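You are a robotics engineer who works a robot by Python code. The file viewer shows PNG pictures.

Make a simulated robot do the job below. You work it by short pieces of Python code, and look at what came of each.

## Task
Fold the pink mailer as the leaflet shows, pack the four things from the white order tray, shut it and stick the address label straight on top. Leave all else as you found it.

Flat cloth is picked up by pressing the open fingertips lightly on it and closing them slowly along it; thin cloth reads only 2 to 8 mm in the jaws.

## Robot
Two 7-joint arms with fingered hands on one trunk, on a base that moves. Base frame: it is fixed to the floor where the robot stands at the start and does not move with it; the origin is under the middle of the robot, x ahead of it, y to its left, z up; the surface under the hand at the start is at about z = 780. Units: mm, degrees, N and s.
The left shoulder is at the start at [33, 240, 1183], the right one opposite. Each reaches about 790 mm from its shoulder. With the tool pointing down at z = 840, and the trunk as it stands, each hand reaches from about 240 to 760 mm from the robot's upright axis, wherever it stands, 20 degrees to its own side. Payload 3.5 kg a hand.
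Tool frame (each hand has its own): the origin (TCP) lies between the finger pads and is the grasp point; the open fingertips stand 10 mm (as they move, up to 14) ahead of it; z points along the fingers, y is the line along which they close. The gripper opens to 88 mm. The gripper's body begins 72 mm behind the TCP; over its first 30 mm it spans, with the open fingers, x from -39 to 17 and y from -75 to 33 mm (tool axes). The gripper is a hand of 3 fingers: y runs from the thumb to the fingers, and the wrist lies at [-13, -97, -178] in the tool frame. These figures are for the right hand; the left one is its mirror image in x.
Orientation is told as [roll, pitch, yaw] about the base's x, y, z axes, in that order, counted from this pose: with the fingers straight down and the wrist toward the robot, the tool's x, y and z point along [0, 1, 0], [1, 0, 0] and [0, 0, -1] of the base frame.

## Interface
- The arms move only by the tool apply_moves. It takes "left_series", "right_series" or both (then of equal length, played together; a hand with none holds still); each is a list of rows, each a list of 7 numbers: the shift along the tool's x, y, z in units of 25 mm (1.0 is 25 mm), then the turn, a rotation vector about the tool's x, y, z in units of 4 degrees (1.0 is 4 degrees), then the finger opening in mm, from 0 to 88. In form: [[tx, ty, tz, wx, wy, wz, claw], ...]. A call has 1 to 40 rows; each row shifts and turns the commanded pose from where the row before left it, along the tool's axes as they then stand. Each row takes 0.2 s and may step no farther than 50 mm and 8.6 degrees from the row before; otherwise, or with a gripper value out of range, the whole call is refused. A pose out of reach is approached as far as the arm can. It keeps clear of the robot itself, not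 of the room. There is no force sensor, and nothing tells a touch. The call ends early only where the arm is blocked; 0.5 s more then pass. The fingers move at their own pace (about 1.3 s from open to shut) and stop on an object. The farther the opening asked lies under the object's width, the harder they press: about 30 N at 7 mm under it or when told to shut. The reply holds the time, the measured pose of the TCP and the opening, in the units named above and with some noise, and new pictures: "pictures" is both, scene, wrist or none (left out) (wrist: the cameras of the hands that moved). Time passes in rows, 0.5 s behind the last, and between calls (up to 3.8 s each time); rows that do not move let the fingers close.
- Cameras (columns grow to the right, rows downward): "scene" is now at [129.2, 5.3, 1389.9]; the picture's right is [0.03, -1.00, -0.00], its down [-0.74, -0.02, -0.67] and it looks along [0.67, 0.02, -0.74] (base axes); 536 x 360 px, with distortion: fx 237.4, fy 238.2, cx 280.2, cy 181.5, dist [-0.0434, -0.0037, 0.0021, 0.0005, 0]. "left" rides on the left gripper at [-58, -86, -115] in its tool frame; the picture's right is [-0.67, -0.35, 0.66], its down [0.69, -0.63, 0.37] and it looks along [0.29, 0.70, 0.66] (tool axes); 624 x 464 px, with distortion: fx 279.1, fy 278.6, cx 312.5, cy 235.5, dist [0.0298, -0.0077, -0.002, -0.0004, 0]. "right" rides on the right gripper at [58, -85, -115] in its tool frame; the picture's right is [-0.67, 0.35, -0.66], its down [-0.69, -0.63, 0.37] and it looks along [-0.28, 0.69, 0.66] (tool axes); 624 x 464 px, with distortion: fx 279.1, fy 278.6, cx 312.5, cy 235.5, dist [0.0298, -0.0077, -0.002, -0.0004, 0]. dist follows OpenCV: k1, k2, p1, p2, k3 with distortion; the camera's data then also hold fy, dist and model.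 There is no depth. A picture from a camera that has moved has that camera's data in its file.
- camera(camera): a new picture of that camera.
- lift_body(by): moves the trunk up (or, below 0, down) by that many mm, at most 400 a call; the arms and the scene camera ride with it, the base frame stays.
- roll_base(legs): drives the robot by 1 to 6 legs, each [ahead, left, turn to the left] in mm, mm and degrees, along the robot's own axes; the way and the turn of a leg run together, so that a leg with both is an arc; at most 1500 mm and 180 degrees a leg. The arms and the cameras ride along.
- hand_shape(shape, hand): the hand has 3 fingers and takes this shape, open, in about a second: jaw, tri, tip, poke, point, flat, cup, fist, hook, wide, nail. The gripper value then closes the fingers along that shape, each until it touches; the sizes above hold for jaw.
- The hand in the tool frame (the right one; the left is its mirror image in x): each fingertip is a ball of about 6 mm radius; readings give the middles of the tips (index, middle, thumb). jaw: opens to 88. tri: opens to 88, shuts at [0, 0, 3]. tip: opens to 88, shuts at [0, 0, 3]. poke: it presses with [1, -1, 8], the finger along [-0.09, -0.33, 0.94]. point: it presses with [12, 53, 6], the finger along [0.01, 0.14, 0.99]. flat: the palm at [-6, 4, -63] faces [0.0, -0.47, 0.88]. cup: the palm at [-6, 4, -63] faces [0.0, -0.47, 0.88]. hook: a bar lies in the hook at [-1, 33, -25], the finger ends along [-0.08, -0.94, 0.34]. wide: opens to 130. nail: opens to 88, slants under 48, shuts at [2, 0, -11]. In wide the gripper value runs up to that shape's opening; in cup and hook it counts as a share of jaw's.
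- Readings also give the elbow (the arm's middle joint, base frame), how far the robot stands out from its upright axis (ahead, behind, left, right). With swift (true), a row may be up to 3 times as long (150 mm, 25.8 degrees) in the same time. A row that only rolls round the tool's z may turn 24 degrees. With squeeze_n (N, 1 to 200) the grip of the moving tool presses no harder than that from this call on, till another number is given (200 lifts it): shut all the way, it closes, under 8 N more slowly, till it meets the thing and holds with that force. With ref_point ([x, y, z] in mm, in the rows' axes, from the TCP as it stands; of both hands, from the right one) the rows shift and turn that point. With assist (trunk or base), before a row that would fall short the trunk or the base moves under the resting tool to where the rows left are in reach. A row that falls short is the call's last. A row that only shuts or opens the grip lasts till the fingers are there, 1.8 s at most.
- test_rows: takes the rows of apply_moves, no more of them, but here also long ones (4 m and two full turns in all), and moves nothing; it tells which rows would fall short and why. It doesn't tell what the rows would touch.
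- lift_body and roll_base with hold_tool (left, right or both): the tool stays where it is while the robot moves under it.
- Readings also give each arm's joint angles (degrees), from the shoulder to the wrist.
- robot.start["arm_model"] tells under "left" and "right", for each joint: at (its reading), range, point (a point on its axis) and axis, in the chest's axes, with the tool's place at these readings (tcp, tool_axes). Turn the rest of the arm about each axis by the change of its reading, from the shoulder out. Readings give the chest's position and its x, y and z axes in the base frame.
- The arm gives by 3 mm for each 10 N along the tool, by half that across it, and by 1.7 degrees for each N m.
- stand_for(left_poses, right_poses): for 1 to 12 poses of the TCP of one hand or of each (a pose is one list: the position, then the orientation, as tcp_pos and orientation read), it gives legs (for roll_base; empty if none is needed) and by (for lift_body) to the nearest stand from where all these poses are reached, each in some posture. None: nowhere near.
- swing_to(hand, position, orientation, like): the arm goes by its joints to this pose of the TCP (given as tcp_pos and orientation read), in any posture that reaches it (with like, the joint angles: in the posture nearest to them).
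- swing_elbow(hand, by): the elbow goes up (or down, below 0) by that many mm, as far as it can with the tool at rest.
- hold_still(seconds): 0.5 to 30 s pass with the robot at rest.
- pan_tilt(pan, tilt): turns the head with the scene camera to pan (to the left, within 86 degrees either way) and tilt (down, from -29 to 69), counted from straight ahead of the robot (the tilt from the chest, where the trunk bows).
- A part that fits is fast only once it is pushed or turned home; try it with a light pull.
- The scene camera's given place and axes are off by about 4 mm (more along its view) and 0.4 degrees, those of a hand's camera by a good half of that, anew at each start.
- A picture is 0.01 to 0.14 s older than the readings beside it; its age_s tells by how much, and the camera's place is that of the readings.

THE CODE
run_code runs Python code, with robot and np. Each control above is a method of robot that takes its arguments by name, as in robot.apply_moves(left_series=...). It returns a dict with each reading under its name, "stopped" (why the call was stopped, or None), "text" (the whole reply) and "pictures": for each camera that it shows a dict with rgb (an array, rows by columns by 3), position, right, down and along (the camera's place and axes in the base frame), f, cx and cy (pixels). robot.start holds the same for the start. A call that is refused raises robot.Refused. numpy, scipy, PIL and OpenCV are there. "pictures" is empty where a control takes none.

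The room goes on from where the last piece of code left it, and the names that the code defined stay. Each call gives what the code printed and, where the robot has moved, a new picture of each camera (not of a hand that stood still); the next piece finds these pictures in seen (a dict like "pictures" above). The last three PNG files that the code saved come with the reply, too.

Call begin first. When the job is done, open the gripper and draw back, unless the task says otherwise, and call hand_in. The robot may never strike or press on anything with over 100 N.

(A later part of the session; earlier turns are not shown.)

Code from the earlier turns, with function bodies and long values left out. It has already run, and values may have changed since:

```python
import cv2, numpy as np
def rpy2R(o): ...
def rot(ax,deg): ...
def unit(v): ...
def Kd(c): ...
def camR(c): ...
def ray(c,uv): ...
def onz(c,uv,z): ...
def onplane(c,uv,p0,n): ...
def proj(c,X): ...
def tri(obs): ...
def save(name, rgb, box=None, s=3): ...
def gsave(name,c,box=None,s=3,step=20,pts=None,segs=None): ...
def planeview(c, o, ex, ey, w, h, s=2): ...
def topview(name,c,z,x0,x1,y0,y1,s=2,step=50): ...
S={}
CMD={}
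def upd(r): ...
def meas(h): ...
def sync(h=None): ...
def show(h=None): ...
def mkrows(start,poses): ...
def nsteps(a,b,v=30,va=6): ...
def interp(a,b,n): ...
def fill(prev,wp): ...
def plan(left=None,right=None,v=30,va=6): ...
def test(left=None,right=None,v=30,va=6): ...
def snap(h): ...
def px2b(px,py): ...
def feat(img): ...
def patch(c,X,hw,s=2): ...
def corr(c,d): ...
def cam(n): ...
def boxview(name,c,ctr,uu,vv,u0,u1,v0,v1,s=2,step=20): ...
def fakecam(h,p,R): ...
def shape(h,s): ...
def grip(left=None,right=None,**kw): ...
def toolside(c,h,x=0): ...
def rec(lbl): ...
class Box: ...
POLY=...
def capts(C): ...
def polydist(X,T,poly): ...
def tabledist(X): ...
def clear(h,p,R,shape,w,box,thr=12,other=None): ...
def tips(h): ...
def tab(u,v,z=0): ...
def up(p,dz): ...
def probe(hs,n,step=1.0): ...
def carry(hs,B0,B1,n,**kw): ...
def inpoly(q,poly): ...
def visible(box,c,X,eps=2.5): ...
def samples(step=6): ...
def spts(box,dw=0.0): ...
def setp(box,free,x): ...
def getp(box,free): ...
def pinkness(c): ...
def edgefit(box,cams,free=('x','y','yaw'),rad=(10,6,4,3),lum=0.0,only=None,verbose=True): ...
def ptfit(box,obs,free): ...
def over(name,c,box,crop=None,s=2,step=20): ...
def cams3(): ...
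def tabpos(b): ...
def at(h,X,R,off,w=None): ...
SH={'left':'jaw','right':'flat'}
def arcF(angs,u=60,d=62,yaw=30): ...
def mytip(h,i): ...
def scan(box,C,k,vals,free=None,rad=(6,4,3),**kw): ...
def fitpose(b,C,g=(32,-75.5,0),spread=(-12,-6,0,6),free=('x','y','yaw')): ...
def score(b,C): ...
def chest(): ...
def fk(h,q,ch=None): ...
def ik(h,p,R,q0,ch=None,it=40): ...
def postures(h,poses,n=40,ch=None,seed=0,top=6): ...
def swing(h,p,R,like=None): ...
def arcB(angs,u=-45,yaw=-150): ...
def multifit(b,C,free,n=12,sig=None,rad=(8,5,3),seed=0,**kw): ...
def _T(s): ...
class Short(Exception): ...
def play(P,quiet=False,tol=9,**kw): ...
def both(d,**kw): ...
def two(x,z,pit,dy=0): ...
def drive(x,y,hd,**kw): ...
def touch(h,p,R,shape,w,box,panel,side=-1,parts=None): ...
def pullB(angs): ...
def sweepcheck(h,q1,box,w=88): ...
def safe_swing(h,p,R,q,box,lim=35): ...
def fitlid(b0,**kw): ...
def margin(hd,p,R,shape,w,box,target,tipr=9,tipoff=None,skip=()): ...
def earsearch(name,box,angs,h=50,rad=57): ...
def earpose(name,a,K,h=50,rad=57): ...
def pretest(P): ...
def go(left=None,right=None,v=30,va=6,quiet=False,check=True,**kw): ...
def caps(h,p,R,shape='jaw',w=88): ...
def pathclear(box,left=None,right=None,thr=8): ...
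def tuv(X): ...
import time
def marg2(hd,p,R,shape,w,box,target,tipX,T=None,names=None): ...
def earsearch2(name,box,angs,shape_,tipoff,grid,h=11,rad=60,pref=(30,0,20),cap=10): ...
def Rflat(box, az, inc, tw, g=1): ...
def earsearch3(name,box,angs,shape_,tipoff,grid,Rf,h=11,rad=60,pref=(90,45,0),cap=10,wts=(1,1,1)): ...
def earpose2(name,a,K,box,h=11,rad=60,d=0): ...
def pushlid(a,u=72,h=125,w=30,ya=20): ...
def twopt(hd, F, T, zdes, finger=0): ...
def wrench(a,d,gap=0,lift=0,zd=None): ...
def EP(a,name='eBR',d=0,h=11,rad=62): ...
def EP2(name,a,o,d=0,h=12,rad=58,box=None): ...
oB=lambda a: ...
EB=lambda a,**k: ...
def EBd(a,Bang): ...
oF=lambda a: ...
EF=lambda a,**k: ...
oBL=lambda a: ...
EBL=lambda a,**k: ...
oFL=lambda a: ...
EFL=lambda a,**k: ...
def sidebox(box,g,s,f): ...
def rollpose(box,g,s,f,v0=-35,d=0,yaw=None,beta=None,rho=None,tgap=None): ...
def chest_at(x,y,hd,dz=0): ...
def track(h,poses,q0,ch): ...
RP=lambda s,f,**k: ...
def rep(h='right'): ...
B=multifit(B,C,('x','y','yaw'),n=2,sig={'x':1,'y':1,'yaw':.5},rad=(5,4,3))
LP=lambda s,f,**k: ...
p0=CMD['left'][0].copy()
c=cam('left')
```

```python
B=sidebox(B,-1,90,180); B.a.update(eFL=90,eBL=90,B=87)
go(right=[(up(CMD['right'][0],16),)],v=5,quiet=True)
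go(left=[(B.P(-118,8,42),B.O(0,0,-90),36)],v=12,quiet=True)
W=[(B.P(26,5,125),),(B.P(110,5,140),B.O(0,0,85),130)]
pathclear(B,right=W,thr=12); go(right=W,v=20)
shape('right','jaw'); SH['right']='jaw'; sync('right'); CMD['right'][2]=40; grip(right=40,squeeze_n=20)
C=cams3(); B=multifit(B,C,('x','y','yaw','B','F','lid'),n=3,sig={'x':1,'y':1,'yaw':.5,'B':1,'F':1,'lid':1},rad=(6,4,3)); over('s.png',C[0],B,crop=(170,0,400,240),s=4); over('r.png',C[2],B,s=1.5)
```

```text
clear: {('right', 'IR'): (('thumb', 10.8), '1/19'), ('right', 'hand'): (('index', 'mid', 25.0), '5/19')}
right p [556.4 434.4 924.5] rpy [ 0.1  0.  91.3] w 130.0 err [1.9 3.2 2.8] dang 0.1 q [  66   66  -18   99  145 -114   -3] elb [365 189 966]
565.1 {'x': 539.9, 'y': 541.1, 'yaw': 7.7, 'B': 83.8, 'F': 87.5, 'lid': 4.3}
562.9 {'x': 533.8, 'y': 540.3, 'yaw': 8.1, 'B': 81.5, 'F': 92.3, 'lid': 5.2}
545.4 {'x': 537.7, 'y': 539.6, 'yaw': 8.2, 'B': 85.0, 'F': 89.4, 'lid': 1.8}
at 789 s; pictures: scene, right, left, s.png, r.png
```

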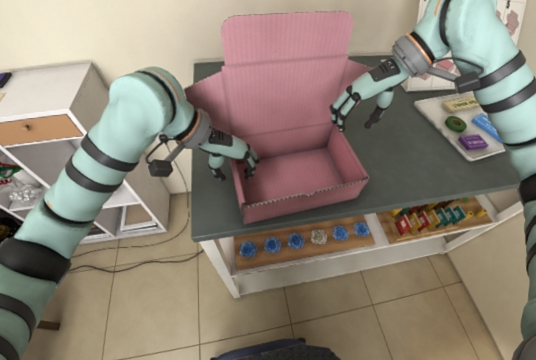

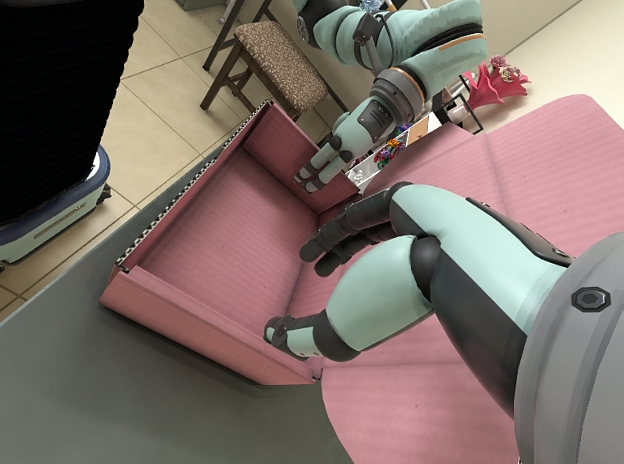

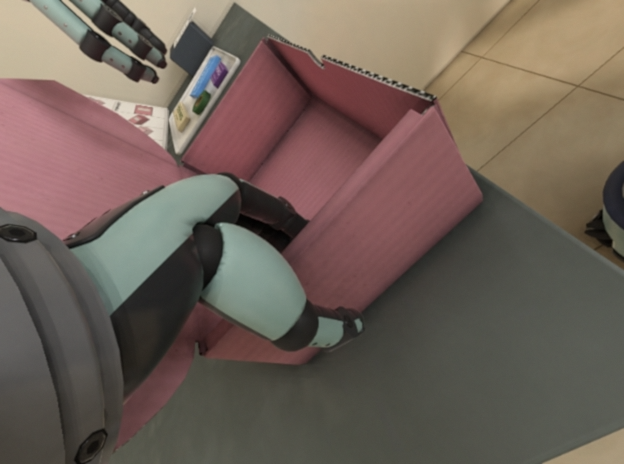

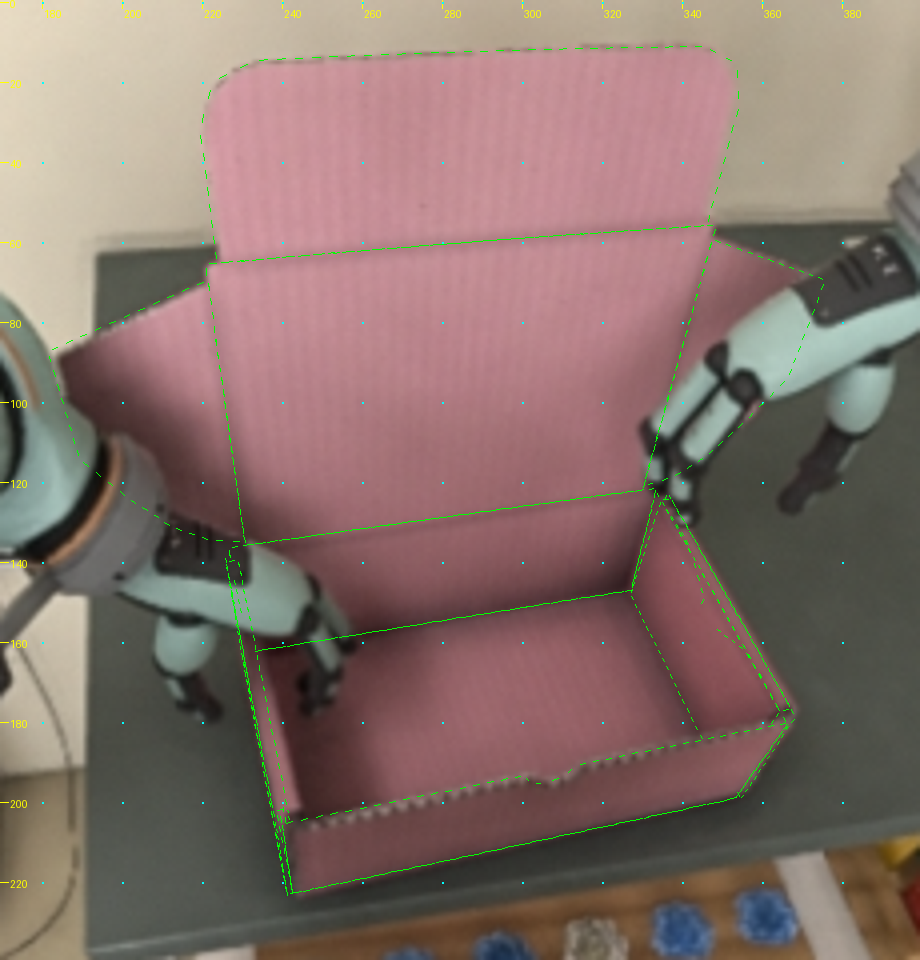

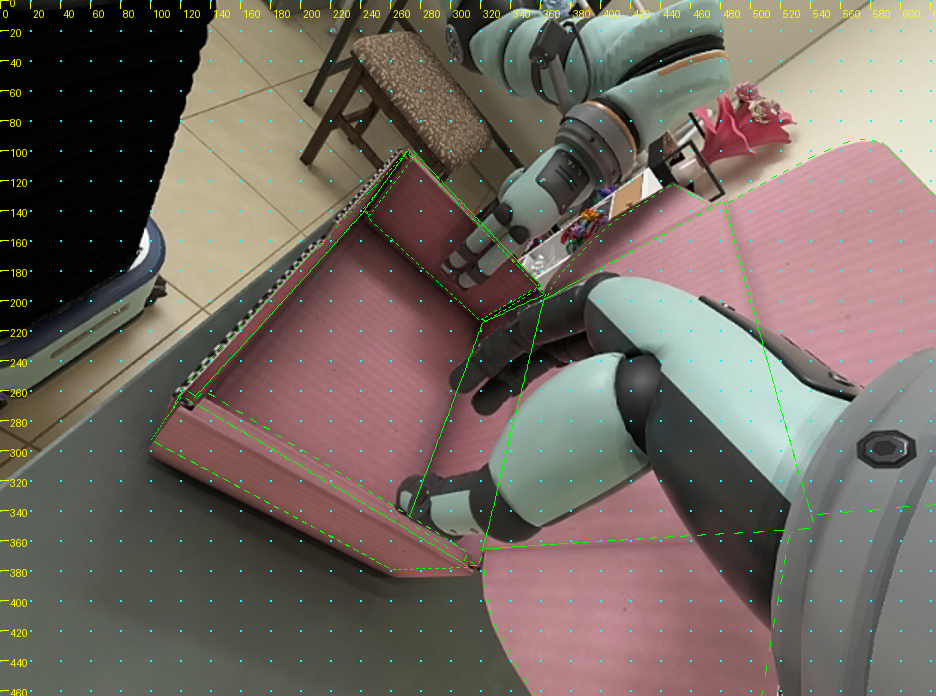

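```python
b=B.copy(B=86,lid=2,F=88); b.y-=3
b2=multifit(b,C,('x','y','yaw','B','F','lid','z','tilt','roll'),n=8,sig={'x':3,'y':3,'yaw':1,'B':1,'F':1,'lid':1,'z':1,'tilt':1,'roll':1},rad=(8,5,3))
b3=multifit(b,C,('x','y','yaw','B','F','lid'),n=8,sig={'x':3,'y':3,'yaw':1,'B':1,'F':1,'lid':1},rad=(8,5,3))
over('r.png',C[2],b3,s=1.5); over('l.png',C[1],b3,s=1.5); rep('left')
```

```text
569.0 {'x': 539.2, 'y': 537.5, 'yaw': 9.0, 'B': 81.0, 'F': 89.5, 'lid': 6.7, 'z': 780.6, 'tilt': 0.5, 'roll': 0.0}
568.0 {'x': 533.7, 'y': 538.4, 'yaw': 8.5, 'B': 79.0, 'F': 91.6, 'lid': 8.9, 'z': 782.9, 'tilt': -0.6, 'roll': -0.1}
566.4 {'x': 541.1, 'y': 540.5, 'yaw': 9.0, 'B': 83.8, 'F': 87.5, 'lid': 3.2, 'z': 778.7, 'tilt': 1.2, 'roll': -0.7}
577.1 {'x': 541.6, 'y': 538.9, 'yaw': 8.8, 'B': 82.7, 'F': 87.2, 'lid': 5.9}
574.5 {'x': 541.5, 'y': 540.5, 'yaw': 8.8, 'B': 82.5, 'F': 87.1, 'lid': 6.2}
569.6 {'x': 538.5, 'y': 540.2, 'yaw': 8.6, 'B': 81.4, 'F': 89.3, 'lid': 6.7}
[array([-91.6,   3.8,  39.8]), array([-90.9,  17.4,  40.3]), array([-139.2,    9.7,   41.4])] 35.9 err [1.4 1.2 1.4]
at 789 s; pictures: r.png, l.png
```

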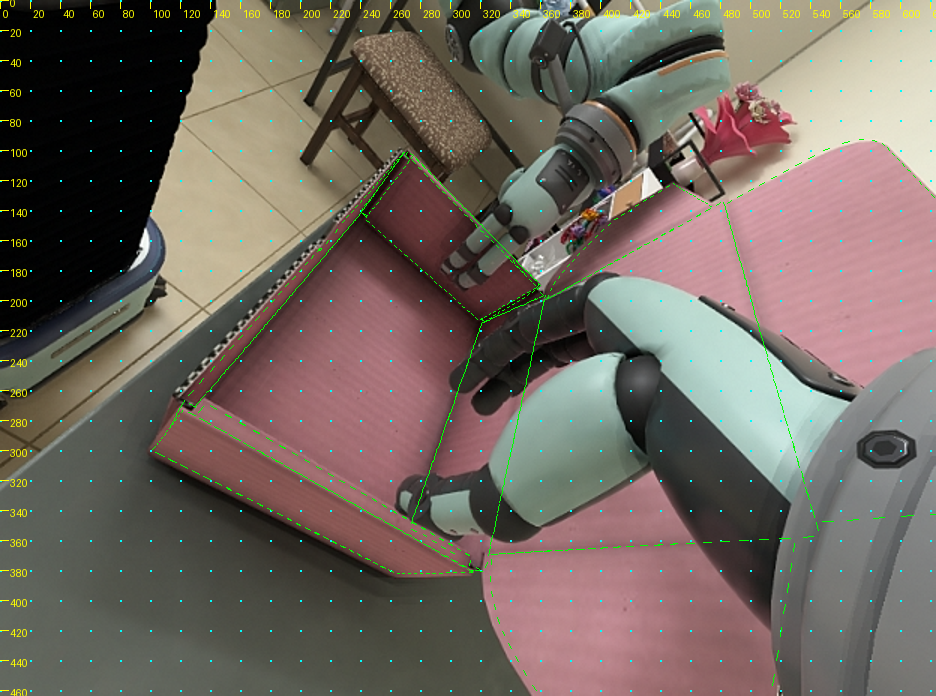

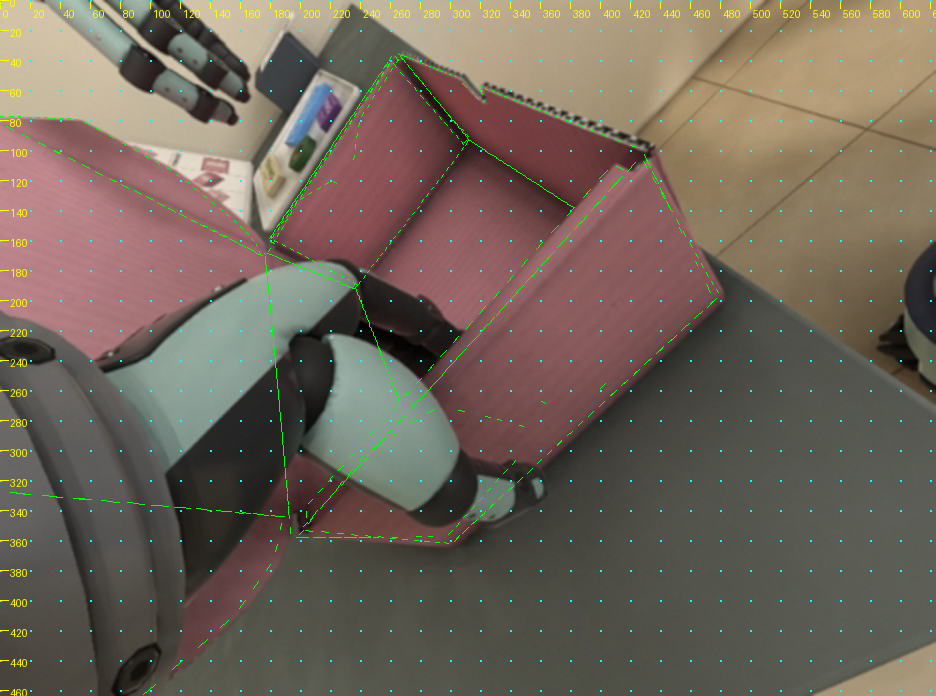

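```python
B=b3.copy()
WRp=[(B.P(117.5,5,125),B.O(0,0,90),40),(B.P(117.5,5,42),B.O(0,0,90),40)]
pathclear(B,right=WRp,thr=12)
go(left=[(B.P(-117.5,5,42),B.O(0,0,-90),36)],v=8,quiet=True)
go(right=WRp,v=14)
grip(left=0,right=0,squeeze_n=15); r=upd(robot.hold_still(seconds=0.5)); rep('left'); rep('right')
Bm=B.copy(); Bm.yaw=4.0
carry(['left','right'],B,Bm,4)
both(np.array([0,0,5.]),v=3); rep('left'); rep('right')
```

```text
clear: {}
right p [562.8 420.2 821.3] rpy [ 0.1  0.2 98.8] w 40.3 err [-1.8 -3.4 -2.4] dang 0.2 q [  55   58  -16   95  138 -115  -19] elb [351 200 902]
[array([-109.5,   -0.7,   39.3]), array([-109. ,   14.4,   38.4]), array([-126.7,    5.5,   41. ])] 4.1 err [1.1 1.2 0.4]
[array([107.1,  -1.6,  35.3]), array([106.2,  13. ,  37. ]), array([123.5,   3.3,  36.4])] 6.5 err [ 1.2 -1.8 -2.5]
left p [540.  657.1 824.3] rpy [  0.    0.  -85.7] w 3.6 err [1.6 0.6 0.6] dang 0.3 q [  70   25  -29   96  107 -109    9] elb [378 948 866]
right p [552.2 420.1 822.1] rpy [ 0.   0.1 94.1] w 6.5 err [-2.6 -1.9 -1.6] dang 0.1 q [  51   60  -14  100  135 -111  -16] elb [335 188 903]
left p [540.2 656.4 828. ] rpy [  0.   -0.1 -85.7] w 3.5 err [ 1.8 -0.1 -0.7] dang 0.3 q [  71   26  -29   96  108 -109    9] elb [379 943 871]
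right p [554.4 420.7 825.7] rpy [-0.1 -0.1 94.2] w 6.5 err [-0.4 -1.3 -3. ] dang 0.2 q [  52   60  -14  100  136 -111  -15] elb [336 188 905]
[array([-109.4,    9.6,   43. ]), array([-108.3,   24.2,   42.3]), array([-126.7,   16.6,   44.9])] 3.5 err [ 0.3  1.8 -0.7]
[array([106.8,  -9.3,  39.8]), array([107.1,   5.3,  41.6]), array([123.6,  -5.8,  40.9])] 6.5 err [ 1.3 -0.6 -3. ]
at 797 s; pictures: scene, right, left
```

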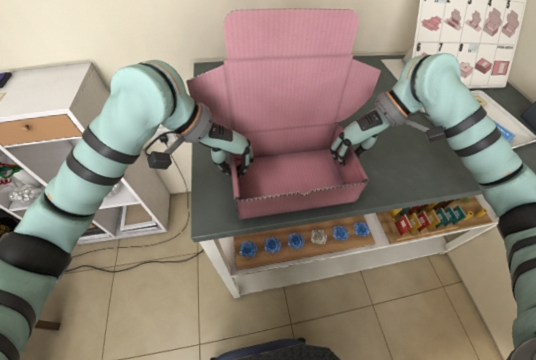

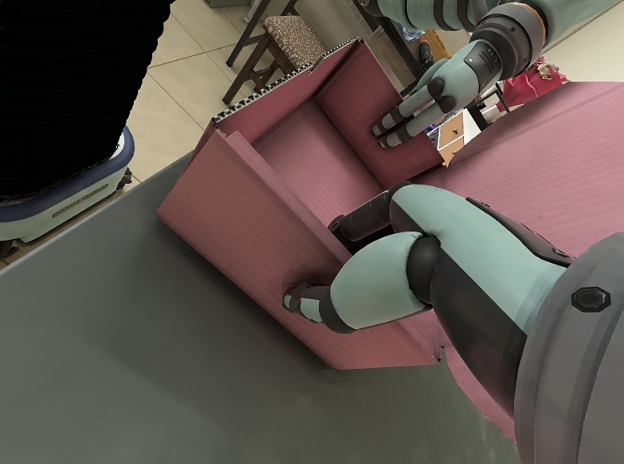

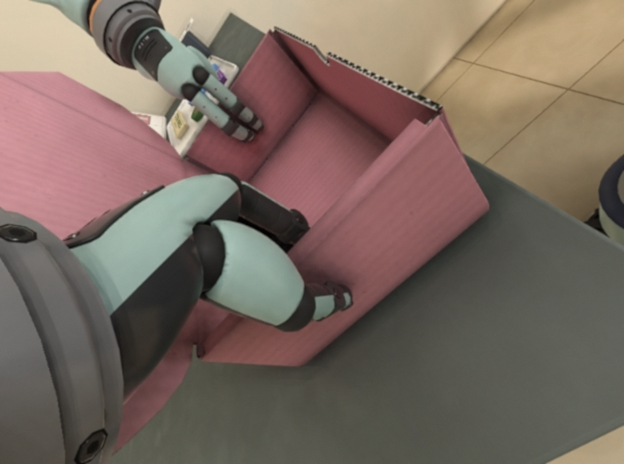

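```python
rx,ry,rh=S['robot x, y, heading']
drive(rx+42,ry-224,rh); show(); CMD['left'][2]=0; CMD['right'][2]=0
both(np.array([0,0,-5.]),v=3)
grip(left=34,right=34); r=upd(robot.hold_still(seconds=0.5))
both(np.array([0,0,95.]),v=15)
mid=(meas('left')[0]+meas('right')[0])/2; Bm.x,Bm.y=mid[0]-5,mid[1]
C=cams3(); B=multifit(Bm,C,('x','y','yaw','B','F','lid'),n=6,sig={'x':3,'y':3,'yaw':1,'B':1,'F':1,'lid':1},rad=(8,5,3)); over('s.png',C[0],B,s=2); print(tabpos(B))
```

```text
None [57.1, 412.6, 4.1]
left p [581.6 434.  829.2] rpy [ -0.2   0.  -86. ] w 3.3 err [0. 0. 0.] dang 0.0 q [  71   26  -29   96  108 -109    9] elb [423 725 870]
right p [595.  196.5 827.1] rpy [-0.1 -0.2 94. ] w 6.6 err [0. 0. 0.] dang 0.0 q [  52   60  -14  100  135 -111  -15] elb [377 -32 903]
left p [581.6 433.4 824.9] rpy [ -0.1  -0.1 -86. ] w 3.3 err [ 0.  -0.6  0.7] dang 0.1 q [  70   26  -29   96  107 -109    9] elb [421 726 866]
right p [594.4 196.7 822.3] rpy [-0.1 -0.1 94. ] w 6.6 err [-0.6  0.2  0.2] dang 0.1 q [  52   60  -14  100  135 -111  -16] elb [375 -32 903]
left p [581.3 433.2 918.9] rpy [ -0.2   0.  -86. ] w 33.7 err [-0.3 -0.8 -0.3] dang 0.0 q [  83   30  -30   95  120 -113   18] elb [449 726 936]
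right p [593.8 197.4 917.2] rpy [-0.1 -0.1 94.1] w 34.5 err [-1.2  0.9  0.1] dang 0.1 q [  65   68  -18   98  148 -115   -8] elb [396 -39 968]
589.2 {'x': 568.7, 'y': 316.6, 'yaw': 4.1, 'B': 79.2, 'F': 97.9, 'lid': 6.2}
581.1 {'x': 578.9, 'y': 317.4, 'yaw': 4.7, 'B': 83.3, 'F': 90.5, 'lid': 3.0}
580.2 {'x': 579.0, 'y': 317.4, 'yaw': 4.7, 'B': 83.4, 'F': 90.4, 'lid': 3.0}
(array([434.9, 107.5]), 0.2)
at 803 s; pictures: scene, right, left, s.png
```

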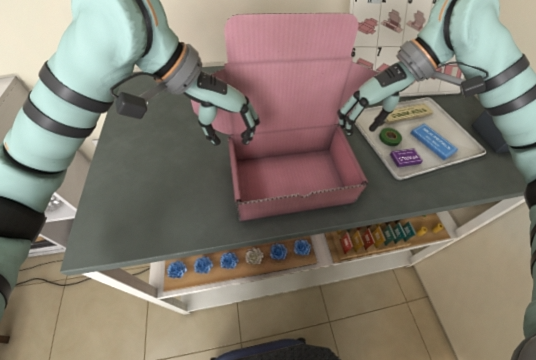

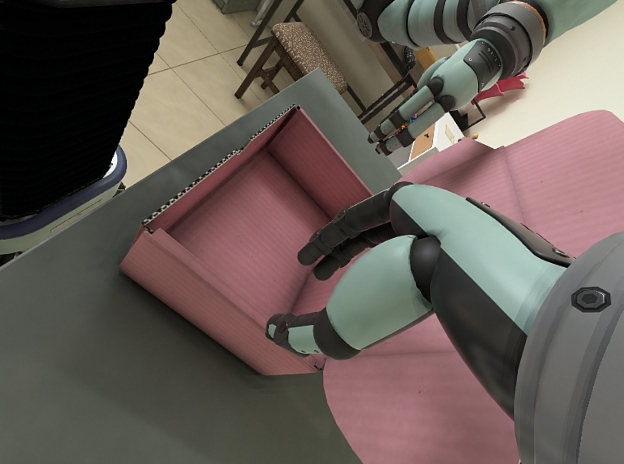

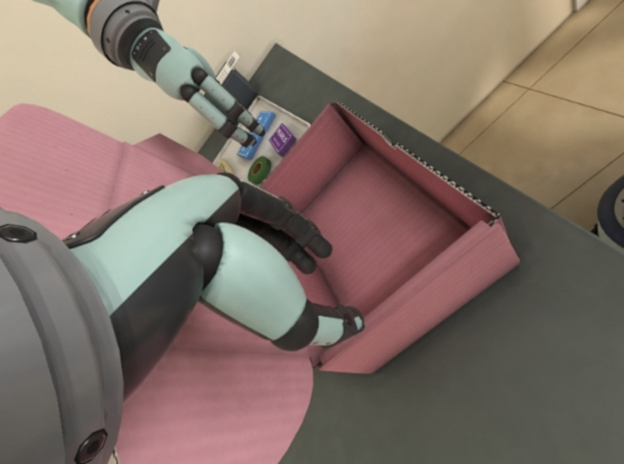

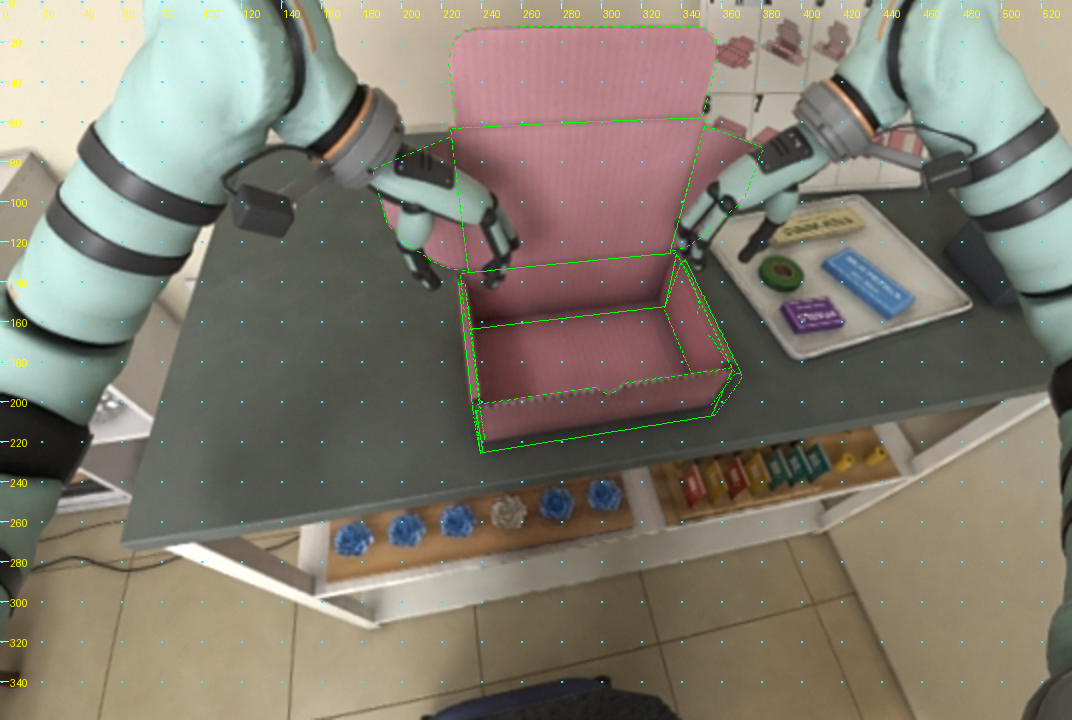

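```python
B=Bm.copy(B=84,lid=3,F=88); B.x,B.y,B.yaw=583,316,4.2
go(left=[(np.array([500,600,940.]),B.O(0,-10,-60),40)],right=[(np.array([520,90,940.]),B.O(0,-5,50),88)],v=25)
r=upd(robot.lift_body(by=150)); print(r['stopped']); sync(); show(); print(S['chest position'],S['chest axes'],S['trunk travel left (down, up)'])
import cv2
from scipy.ndimage import map_coordinates, gaussian_filter
from matplotlib.path import Path as MPath
```

```text
left p [497.5 599.7 938. ] rpy [  0.   -9.8 -56. ] w 39.1 err [-2.5 -0.3 -2. ] dang 0.3 q [  53   59   -2  132  119 -102   38] elb [316 891 911]
right p [519.9  92.4 940.2] rpy [ 0.1 -4.7 54.2] w 80.4 err [-0.1  2.4  0.2] dang 0.3 q [ 13  79  34 119 137 -98  12] elb [ 242 -117  962]
None
left p [ 499.6  599.6 1088.8] rpy [  0.  -10.1 -55.7] w 39.3 err [0. 0. 0.] dang 0.0 q [ 57  72 -32 120 114 -71  17] elb [ 251  913 1165]
right p [ 518.8   89.1 1089.6] rpy [ 0.1 -4.7 54.5] w 80.4 err [0. 0. 0.] dang 0.0 q [ 22  90   0 108 135 -78  -5] elb [ 204 -119 1188]
[63.9, 410.2, 1183.6] [[0.9923, 0.0678, -0.1037], [-0.0681, 0.9977, 0.0006], [0.1035, 0.0065, 0.9946]] [-261.0, 193.0]
Traceback (most recent call last):
  File "code171", line 6, in <module>
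    from matplotlib.path import Path as MPath
ModuleNotFoundError: No module named 'matplotlib'
at 808 s; pictures: scene, right, left
```

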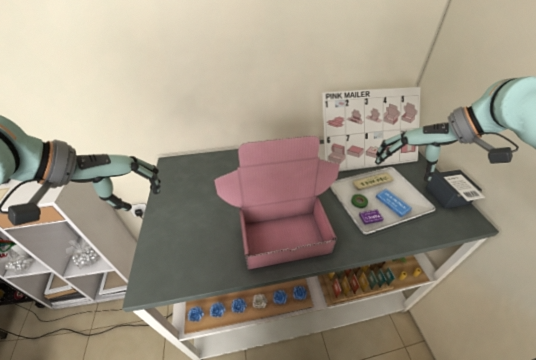

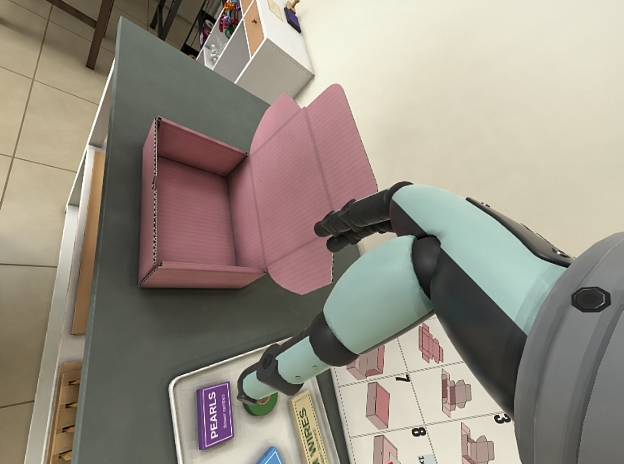

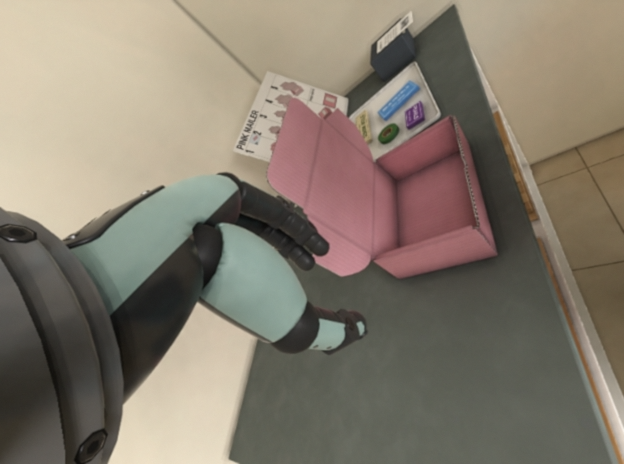

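```python
from scipy.optimize import least_squares
def inpoly(P,poly):
    poly=np.array(poly,float); x,y=P[:,0],P[:,1]; ins=np.zeros(len(P),bool)
    for (x1,y1),(x2,y2) in zip(poly,np.roll(poly,-1,0)):
        if y1!=y2: ins^=((y1>y)!=(y2>y))&(x<(x2-x1)*(y-y1)/(y2-y1)+x1)
    return ins
ESAMP={}
for n,poly in POLY.items():
    pts=[];tan=[]; poly=np.array(poly,float)
    for a,b in zip(poly,np.roll(poly,-1,0)):
        L=np.linalg.norm(b-a); k=max(1,int(L/5))
        for t in (np.arange(k)+.5)/k: pts.append(a+(b-a)*t); tan.append((b-a)/L)
    ESAMP[n]=(np.c_[np.array(pts),np.zeros(len(pts))],np.c_[np.array(tan),np.zeros(len(pts))])
def boxmask(box,c,k=3):
    T=box.T(); H,W_=c['rgb'].shape[:2]; m=np.zeros((H*k,W_*k),np.uint8)
    for n,poly in POLY.items():
        X=ESAMP[n][0]@T[n][:3,:3].T+T[n][:3,3]; P=np.c_[np.array(poly,float),np.zeros(len(poly))]@T[n][:3,:3].T+T[n][:3,3]
        P=np.vstack([a+(b-a)*t for a,b in zip(P,np.roll(P,-1,0)) for t in np.arange(6)/6]); d=(P-c['position'])
        if (d@c['along']/np.linalg.norm(d,axis=1)).min()<0.3: continue
        cv2.fillPoly(m,[np.round((proj(c,P)+0.5)*k*16-8).astype(np.int32)],255,shift=4)
    return cv2.morphologyEx(m,cv2.MORPH_CLOSE,np.ones((3*k,3*k),np.uint8))
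def pinkness(c):
    im=c['rgb'].astype(float); s=im.sum(2)+30; return gaussian_filter((im[...,0]-im[...,1])/s,0.6)
def silfit(box,C,free=('x','y','yaw'),rad=(8,5,3,2.5),verbose=True,prior=None,thick=0.8):
    b=box.copy(); PK=[pinkness(c) for c in C]; x00=np.array(getp(box,free),float)
    for R_ in rad:
        obs=[]; T=b.T()
        for c,pk in zip(C,PK):
            m=boxmask(b,c); H,W_=pk.shape
            for n in POLY:
                E,D=ESAMP[n]; X=E@T[n][:3,:3].T+T[n][:3,3]; d=X-c['position']; dist=np.linalg.norm(d,axis=1); ok=d@c['along']/dist>0.45
                if not ok.any(): continue
                E=E[ok];X=X[ok];dist=dist[ok]; uv=proj(c,X); t=proj(c,X+D[ok]@T[n][:3,:3].T)-uv; t/=np.linalg.norm(t,axis=1)[:,None]+1e-9; nr=np.c_[t[:,1],-t[:,0]]
                f=lambda q:map_coordinates(m,[(q[:,1]+.5)*3-.5,(q[:,0]+.5)*3-.5],order=0,mode='nearest')>0
                i1,i2=f(uv+nr*0.9),f(uv-nr*0.9); nr[i1]*=-1
                ok=(i1!=i2)&(uv[:,0]>R_+3)&(uv[:,0]<W_-R_-4)&(uv[:,1]>R_+3)&(uv[:,1]<H-R_-4)
                if not ok.any(): continue
                E,uv,nr,dist=E[ok],uv[ok],nr[ok],dist[ok]; ss=np.arange(-R_-1,R_+1.01,0.25); q=uv[:,None]+nr[:,None]*ss[None,:,None]
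                v=map_coordinates(pk,[q[...,1],q[...,0]],order=1); g=(v[:,:-8]-v[:,8:]); j=g.argmax(1); gm=g.max(1); ok=(gm>0.035)&(j>0)&(j<g.shape[1]-1)
                if ok.any(): obs.append((c,n,E[ok],(uv+nr*ss[4:-4][j][:,None])[ok],nr[ok],(thick*c['f']/dist)[ok]))
        def res(x):
            T=setp(b,free,x).T(); r=[((o[3]-proj(o[0],o[2]@T[o[1]][:3,:3].T+T[o[1]][:3,3]))*o[4]).sum(1)-o[5] for o in obs]
            return np.concatenate(r+[(x-x00)*np.array([(prior or {}).get(k,0.1) for k in free])])
        s=least_squares(res,np.array(getp(b,free),float),loss='cauchy',f_scale=0.9,diff_step=None,x_scale=1.0); b=setp(b,free,s.x)
    b.inl=int((abs(s.fun)<1).sum())
    if verbose: print('sil',dict(zip(free,np.round(s.x,1).tolist())),'n',len(s.fun),'inl',b.inl)
    return b
def vsegs(box,c):
    T=box.T(); out=[]; Ti={n:np.linalg.inv(T[n]) for n in POLY}
    for n in POLY:
        E,D=ESAMP[n]; X=E@T[n][:3,:3].T+T[n][:3,3]; vis=np.ones(len(X),bool)
        for k in POLY:
            if k==n: continue
            o=Ti[k][:3,:3]@c['position']+Ti[k][:3,3]; Y=X@Ti[k][:3,:3].T+Ti[k][:3,3]; t=o[2]/(o[2]-Y[:,2]+1e-9); I=o+(Y-o)*t[:,None]
            vis&=~((t>0)&((1-t)*np.linalg.norm(Y-o,axis=1)>1.5)&inpoly(I,POLY[k]))
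        out.append(X[vis])
    return np.vstack(out)
def ov(name,c,box,crop=None,s=2,extra=None):
    from PIL import Image,ImageDraw
    H,W_=c['rgb'].shape[:2]; X=vsegs(box,c); d=X-c['position']; X=X[d@c['along']/np.linalg.norm(d,axis=1)>0.4]; uv=proj(c,X)
    if crop=='auto':
        crop=(int(max(0,uv[:,0].min()-25)),int(max(0,uv[:,1].min()-25)),int(min(W_,uv[:,0].max()+25)),int(min(H,uv[:,1].max()+25))); s=min(1000/(crop[2]-crop[0]),850/(crop[3]-crop[1]))
    x0,y0,x1,y1=crop or (0,0,W_,H); im=Image.fromarray(c['rgb']).crop((x0,y0,x1,y1)).resize((int((x1-x0)*s),int((y1-y0)*s)),Image.BICUBIC); dr=ImageDraw.Draw(im)
    for P_,col in [(uv,(0,255,0))]+([(proj(c,np.array(extra)),(0,255,255))] if extra is not None else []):
        for u,v in P_:
            x,y=(u+.5-x0)*s,(v+.5-y0)*s; dr.ellipse([x-1,y-1,x+1,y+1],fill=col)
    for u in range((x0//20+1)*20,x1,20): dr.text(((u+.5-x0)*s,0),str(u),fill=(255,255,0))
    for v in range((y0//20+1)*20,y1,20): dr.text((0,(v+.5-y0)*s),str(v),fill=(255,255,0))
    im.save(name)
t0=time.time(); C=cams3(); b=silfit(B,C,('x','y','yaw','B','F','lid','dL','dR')); print(time.time()-t0)
for c in C: silfit(b,[c],('x','y','yaw'),rad=(4,3))
ov('s.png',C[0],b,'auto'); ov('l.png',C[1],b,'auto'); ov('r.png',C[2],b,'auto')
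```

```text
sil {'x': 580.1, 'y': 319.2, 'yaw': 4.5, 'B': 83.0, 'F': 86.9, 'lid': 4.6, 'dL': 0.8, 'dR': 1.8} n 1128 inl 808
11.77631425857544
sil {'x': 578.6, 'y': 318.7, 'yaw': 4.6} n 468 inl 346
sil {'x': 579.8, 'y': 320.5, 'yaw': 4.7} n 387 inl 324
sil {'x': 580.6, 'y': 314.2, 'yaw': 4.6} n 394 inl 302
at 810 s; pictures: s.png, l.png, r.png
```

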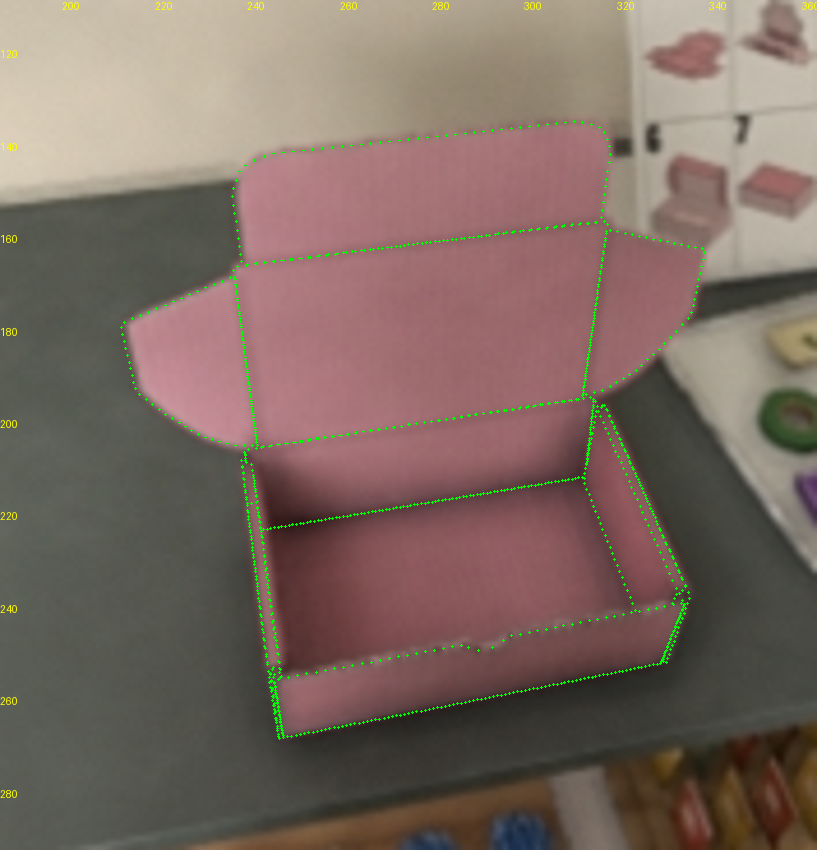

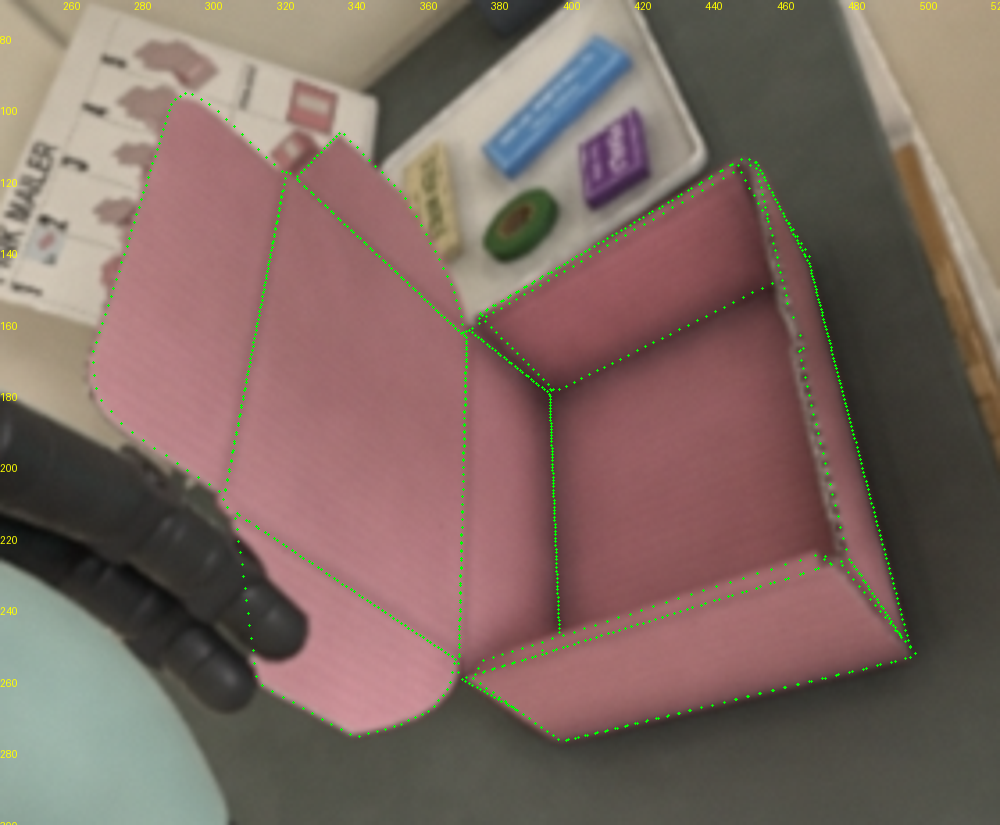

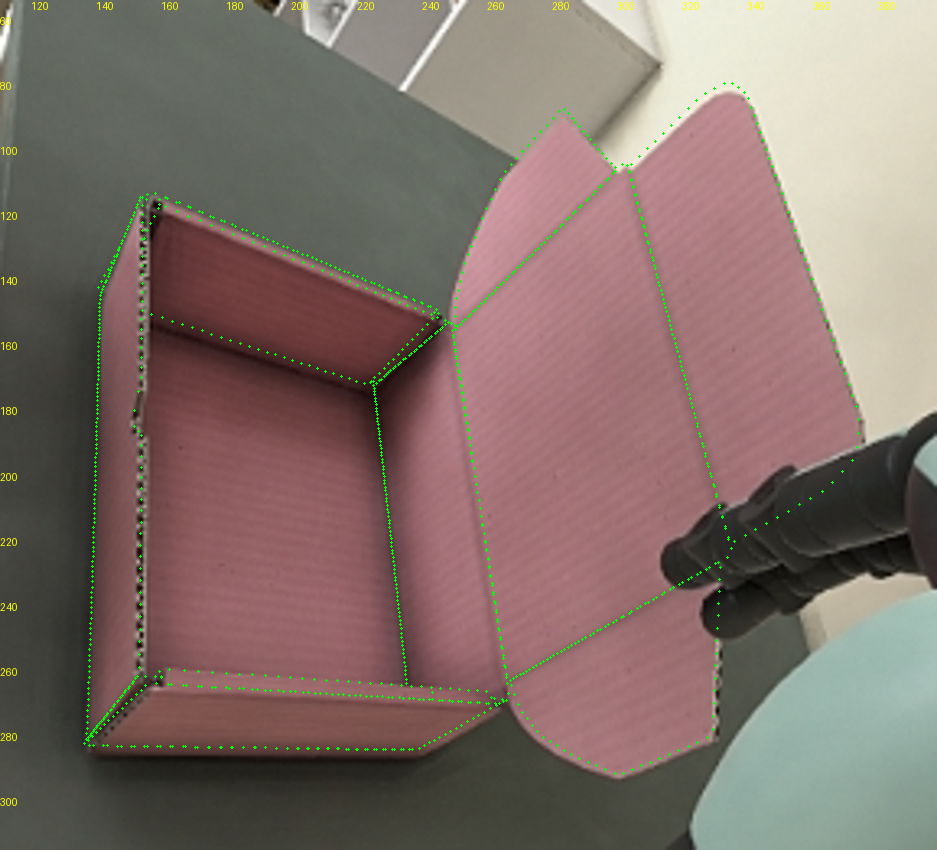

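```python
B=b.copy(); B.y=318
go(left=[(np.array([400,760,1000.]),rpy2R([0,-10,-30]),40)],right=[(np.array([500,150,1040.]),rpy2R([0,0,10]),88)],v=25)
print(S['right_elbow'],S['left_elbow'])
```

```text
left p [ 401.1  761.8 1002.8] rpy [  0.  -10.  -30.1] w 39.3 err [1.1 1.8 2.8] dang 0.1 q [ 23 124 -43 136 123  -5 -23] elb [  82  914 1336]
right p [ 501.1  153.1 1040.1] rpy [-0.2 -0.4 10.2] w 80.4 err [1.1 3.1 0.1] dang 0.5 q [ 38  90 -25 134  90 -82  77] elb [ 234 -108 1201]
[234.2, -108.0, 1201.3] [82.0, 913.9, 1335.9]
at 815 s; pictures: scene, right, left
```

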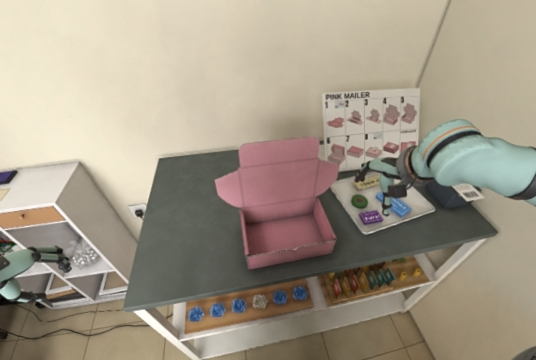

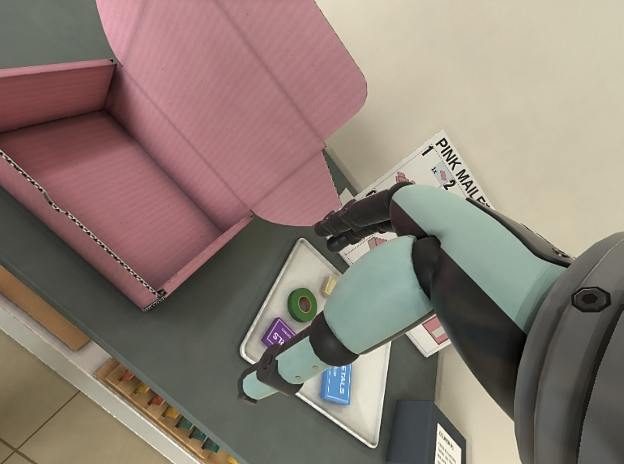

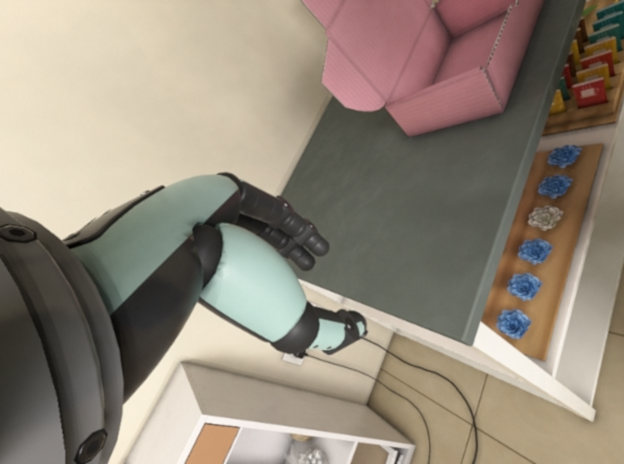

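```python
r=upd(robot.swing_elbow(hand='left',by=-330)); print(r['stopped']); r=upd(robot.swing_elbow(hand='right',by=-170)); print(r['stopped']); sync(); CMD['left'][2]=40; CMD['right'][2]=88; show()
```

```text
None
None
left p [ 400.6  762.1 1001.9] rpy [ -0.1 -10.  -30.1] w 39.3 err [0. 0. 0.] dang 0.0 q [ 133  127 -145  135   95  -34    5] elb [  37  940 1231]
right p [ 501.1  153.3 1040.1] rpy [ 0.1 -0.3  9.6] w 80.4 err [0. 0. 0.] dang 0.0 q [  28   52    4  133  100 -131   82] elb [ 266  -41 1028]
at 821 s; pictures: scene
```

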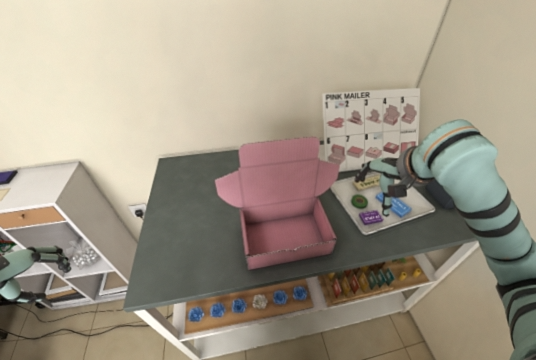

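```python
p=np.array([430,790,980.]); R=rpy2R([0,-15,-55])
q,e=ik('left',p,R,np.array([20,40,5,125,110,-105,20.])); print(np.round(q),e)
q0=np.array(S['left_joint angles'])
for t in np.linspace(0,1,7): print(np.round(fk('left',q0+(q-q0)*t)[0]))
safe_swing('left',p,R,q,B); sync(); show()
```

```text
[   9.   45.   25.  111.  127. -110.   -9.] 0.17742391318993359
[ 399.  761. 1003.]
[ 424.  789. 1024.]
[ 457.  754. 1031.]
[ 476.  693. 1027.]
[ 482.  658. 1029.]
[ 477.  689. 1022.]
[430. 790. 980.]
left swing to [   9.   45.   25.  111.  127. -110.   -9.] e 0.2 {}
left p [429.7 789.3 981.2] rpy [  0.2 -14.9 -55. ] w 39.3 err [0. 0. 0.] dang 0.0 q [   7   49   24  111  127 -105  -11] elb [107 888 992]
left p [429.7 789.3 981.2] rpy [  0.2 -14.9 -55. ] w 39.3 err [0. 0. 0.] dang 0.0 q [   7   49   24  111  127 -105  -11] elb [107 888 992]
right p [ 501.1  153.3 1040.3] rpy [-0.3 -0.3  9.6] w 80.4 err [0. 0. 0.] dang 0.0 q [  28   52    4  133  100 -132   82] elb [ 266  -40 1026]
at 827 s; pictures: scene, left
```

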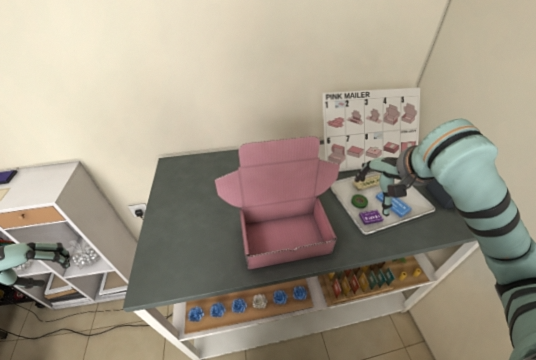

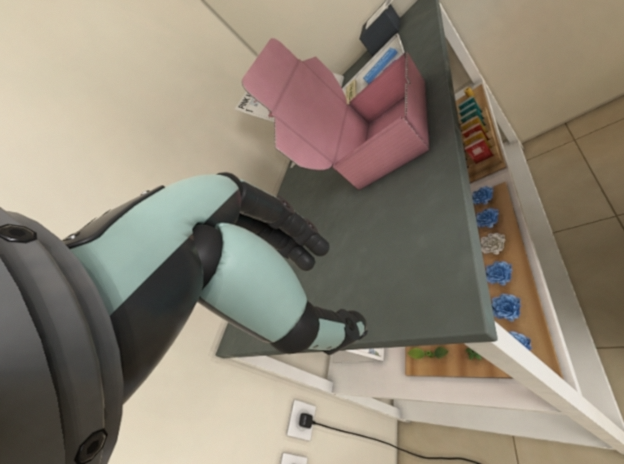

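```python
r=upd(robot.pan_tilt(pan=-12,tilt=48))
drive(145,255,4.0); CMD['left'][2]=40; CMD['right'][2]=88
go(right=[(np.array([690,-120,950.]),rpy2R([10,25,20]),88)],v=25)
c1=cam('right'); gsave('a.png',c1,s=2)
cs=cam('scene'); gsave('s.png',cs,box=(240,120,420,250),s=6)
```

```text
None [149.2, 247.8, 4.0]
right p [ 689.3 -119.9  949.7] rpy [10.4 25.1 20.2] w 80.4 err [-0.7  0.1 -0.3] dang 0.4 q [  44   45    3   73  103 -135   42] elb [ 422 -160 1044]
at 835 s; pictures: scene, right, left, a.png, s.png
```

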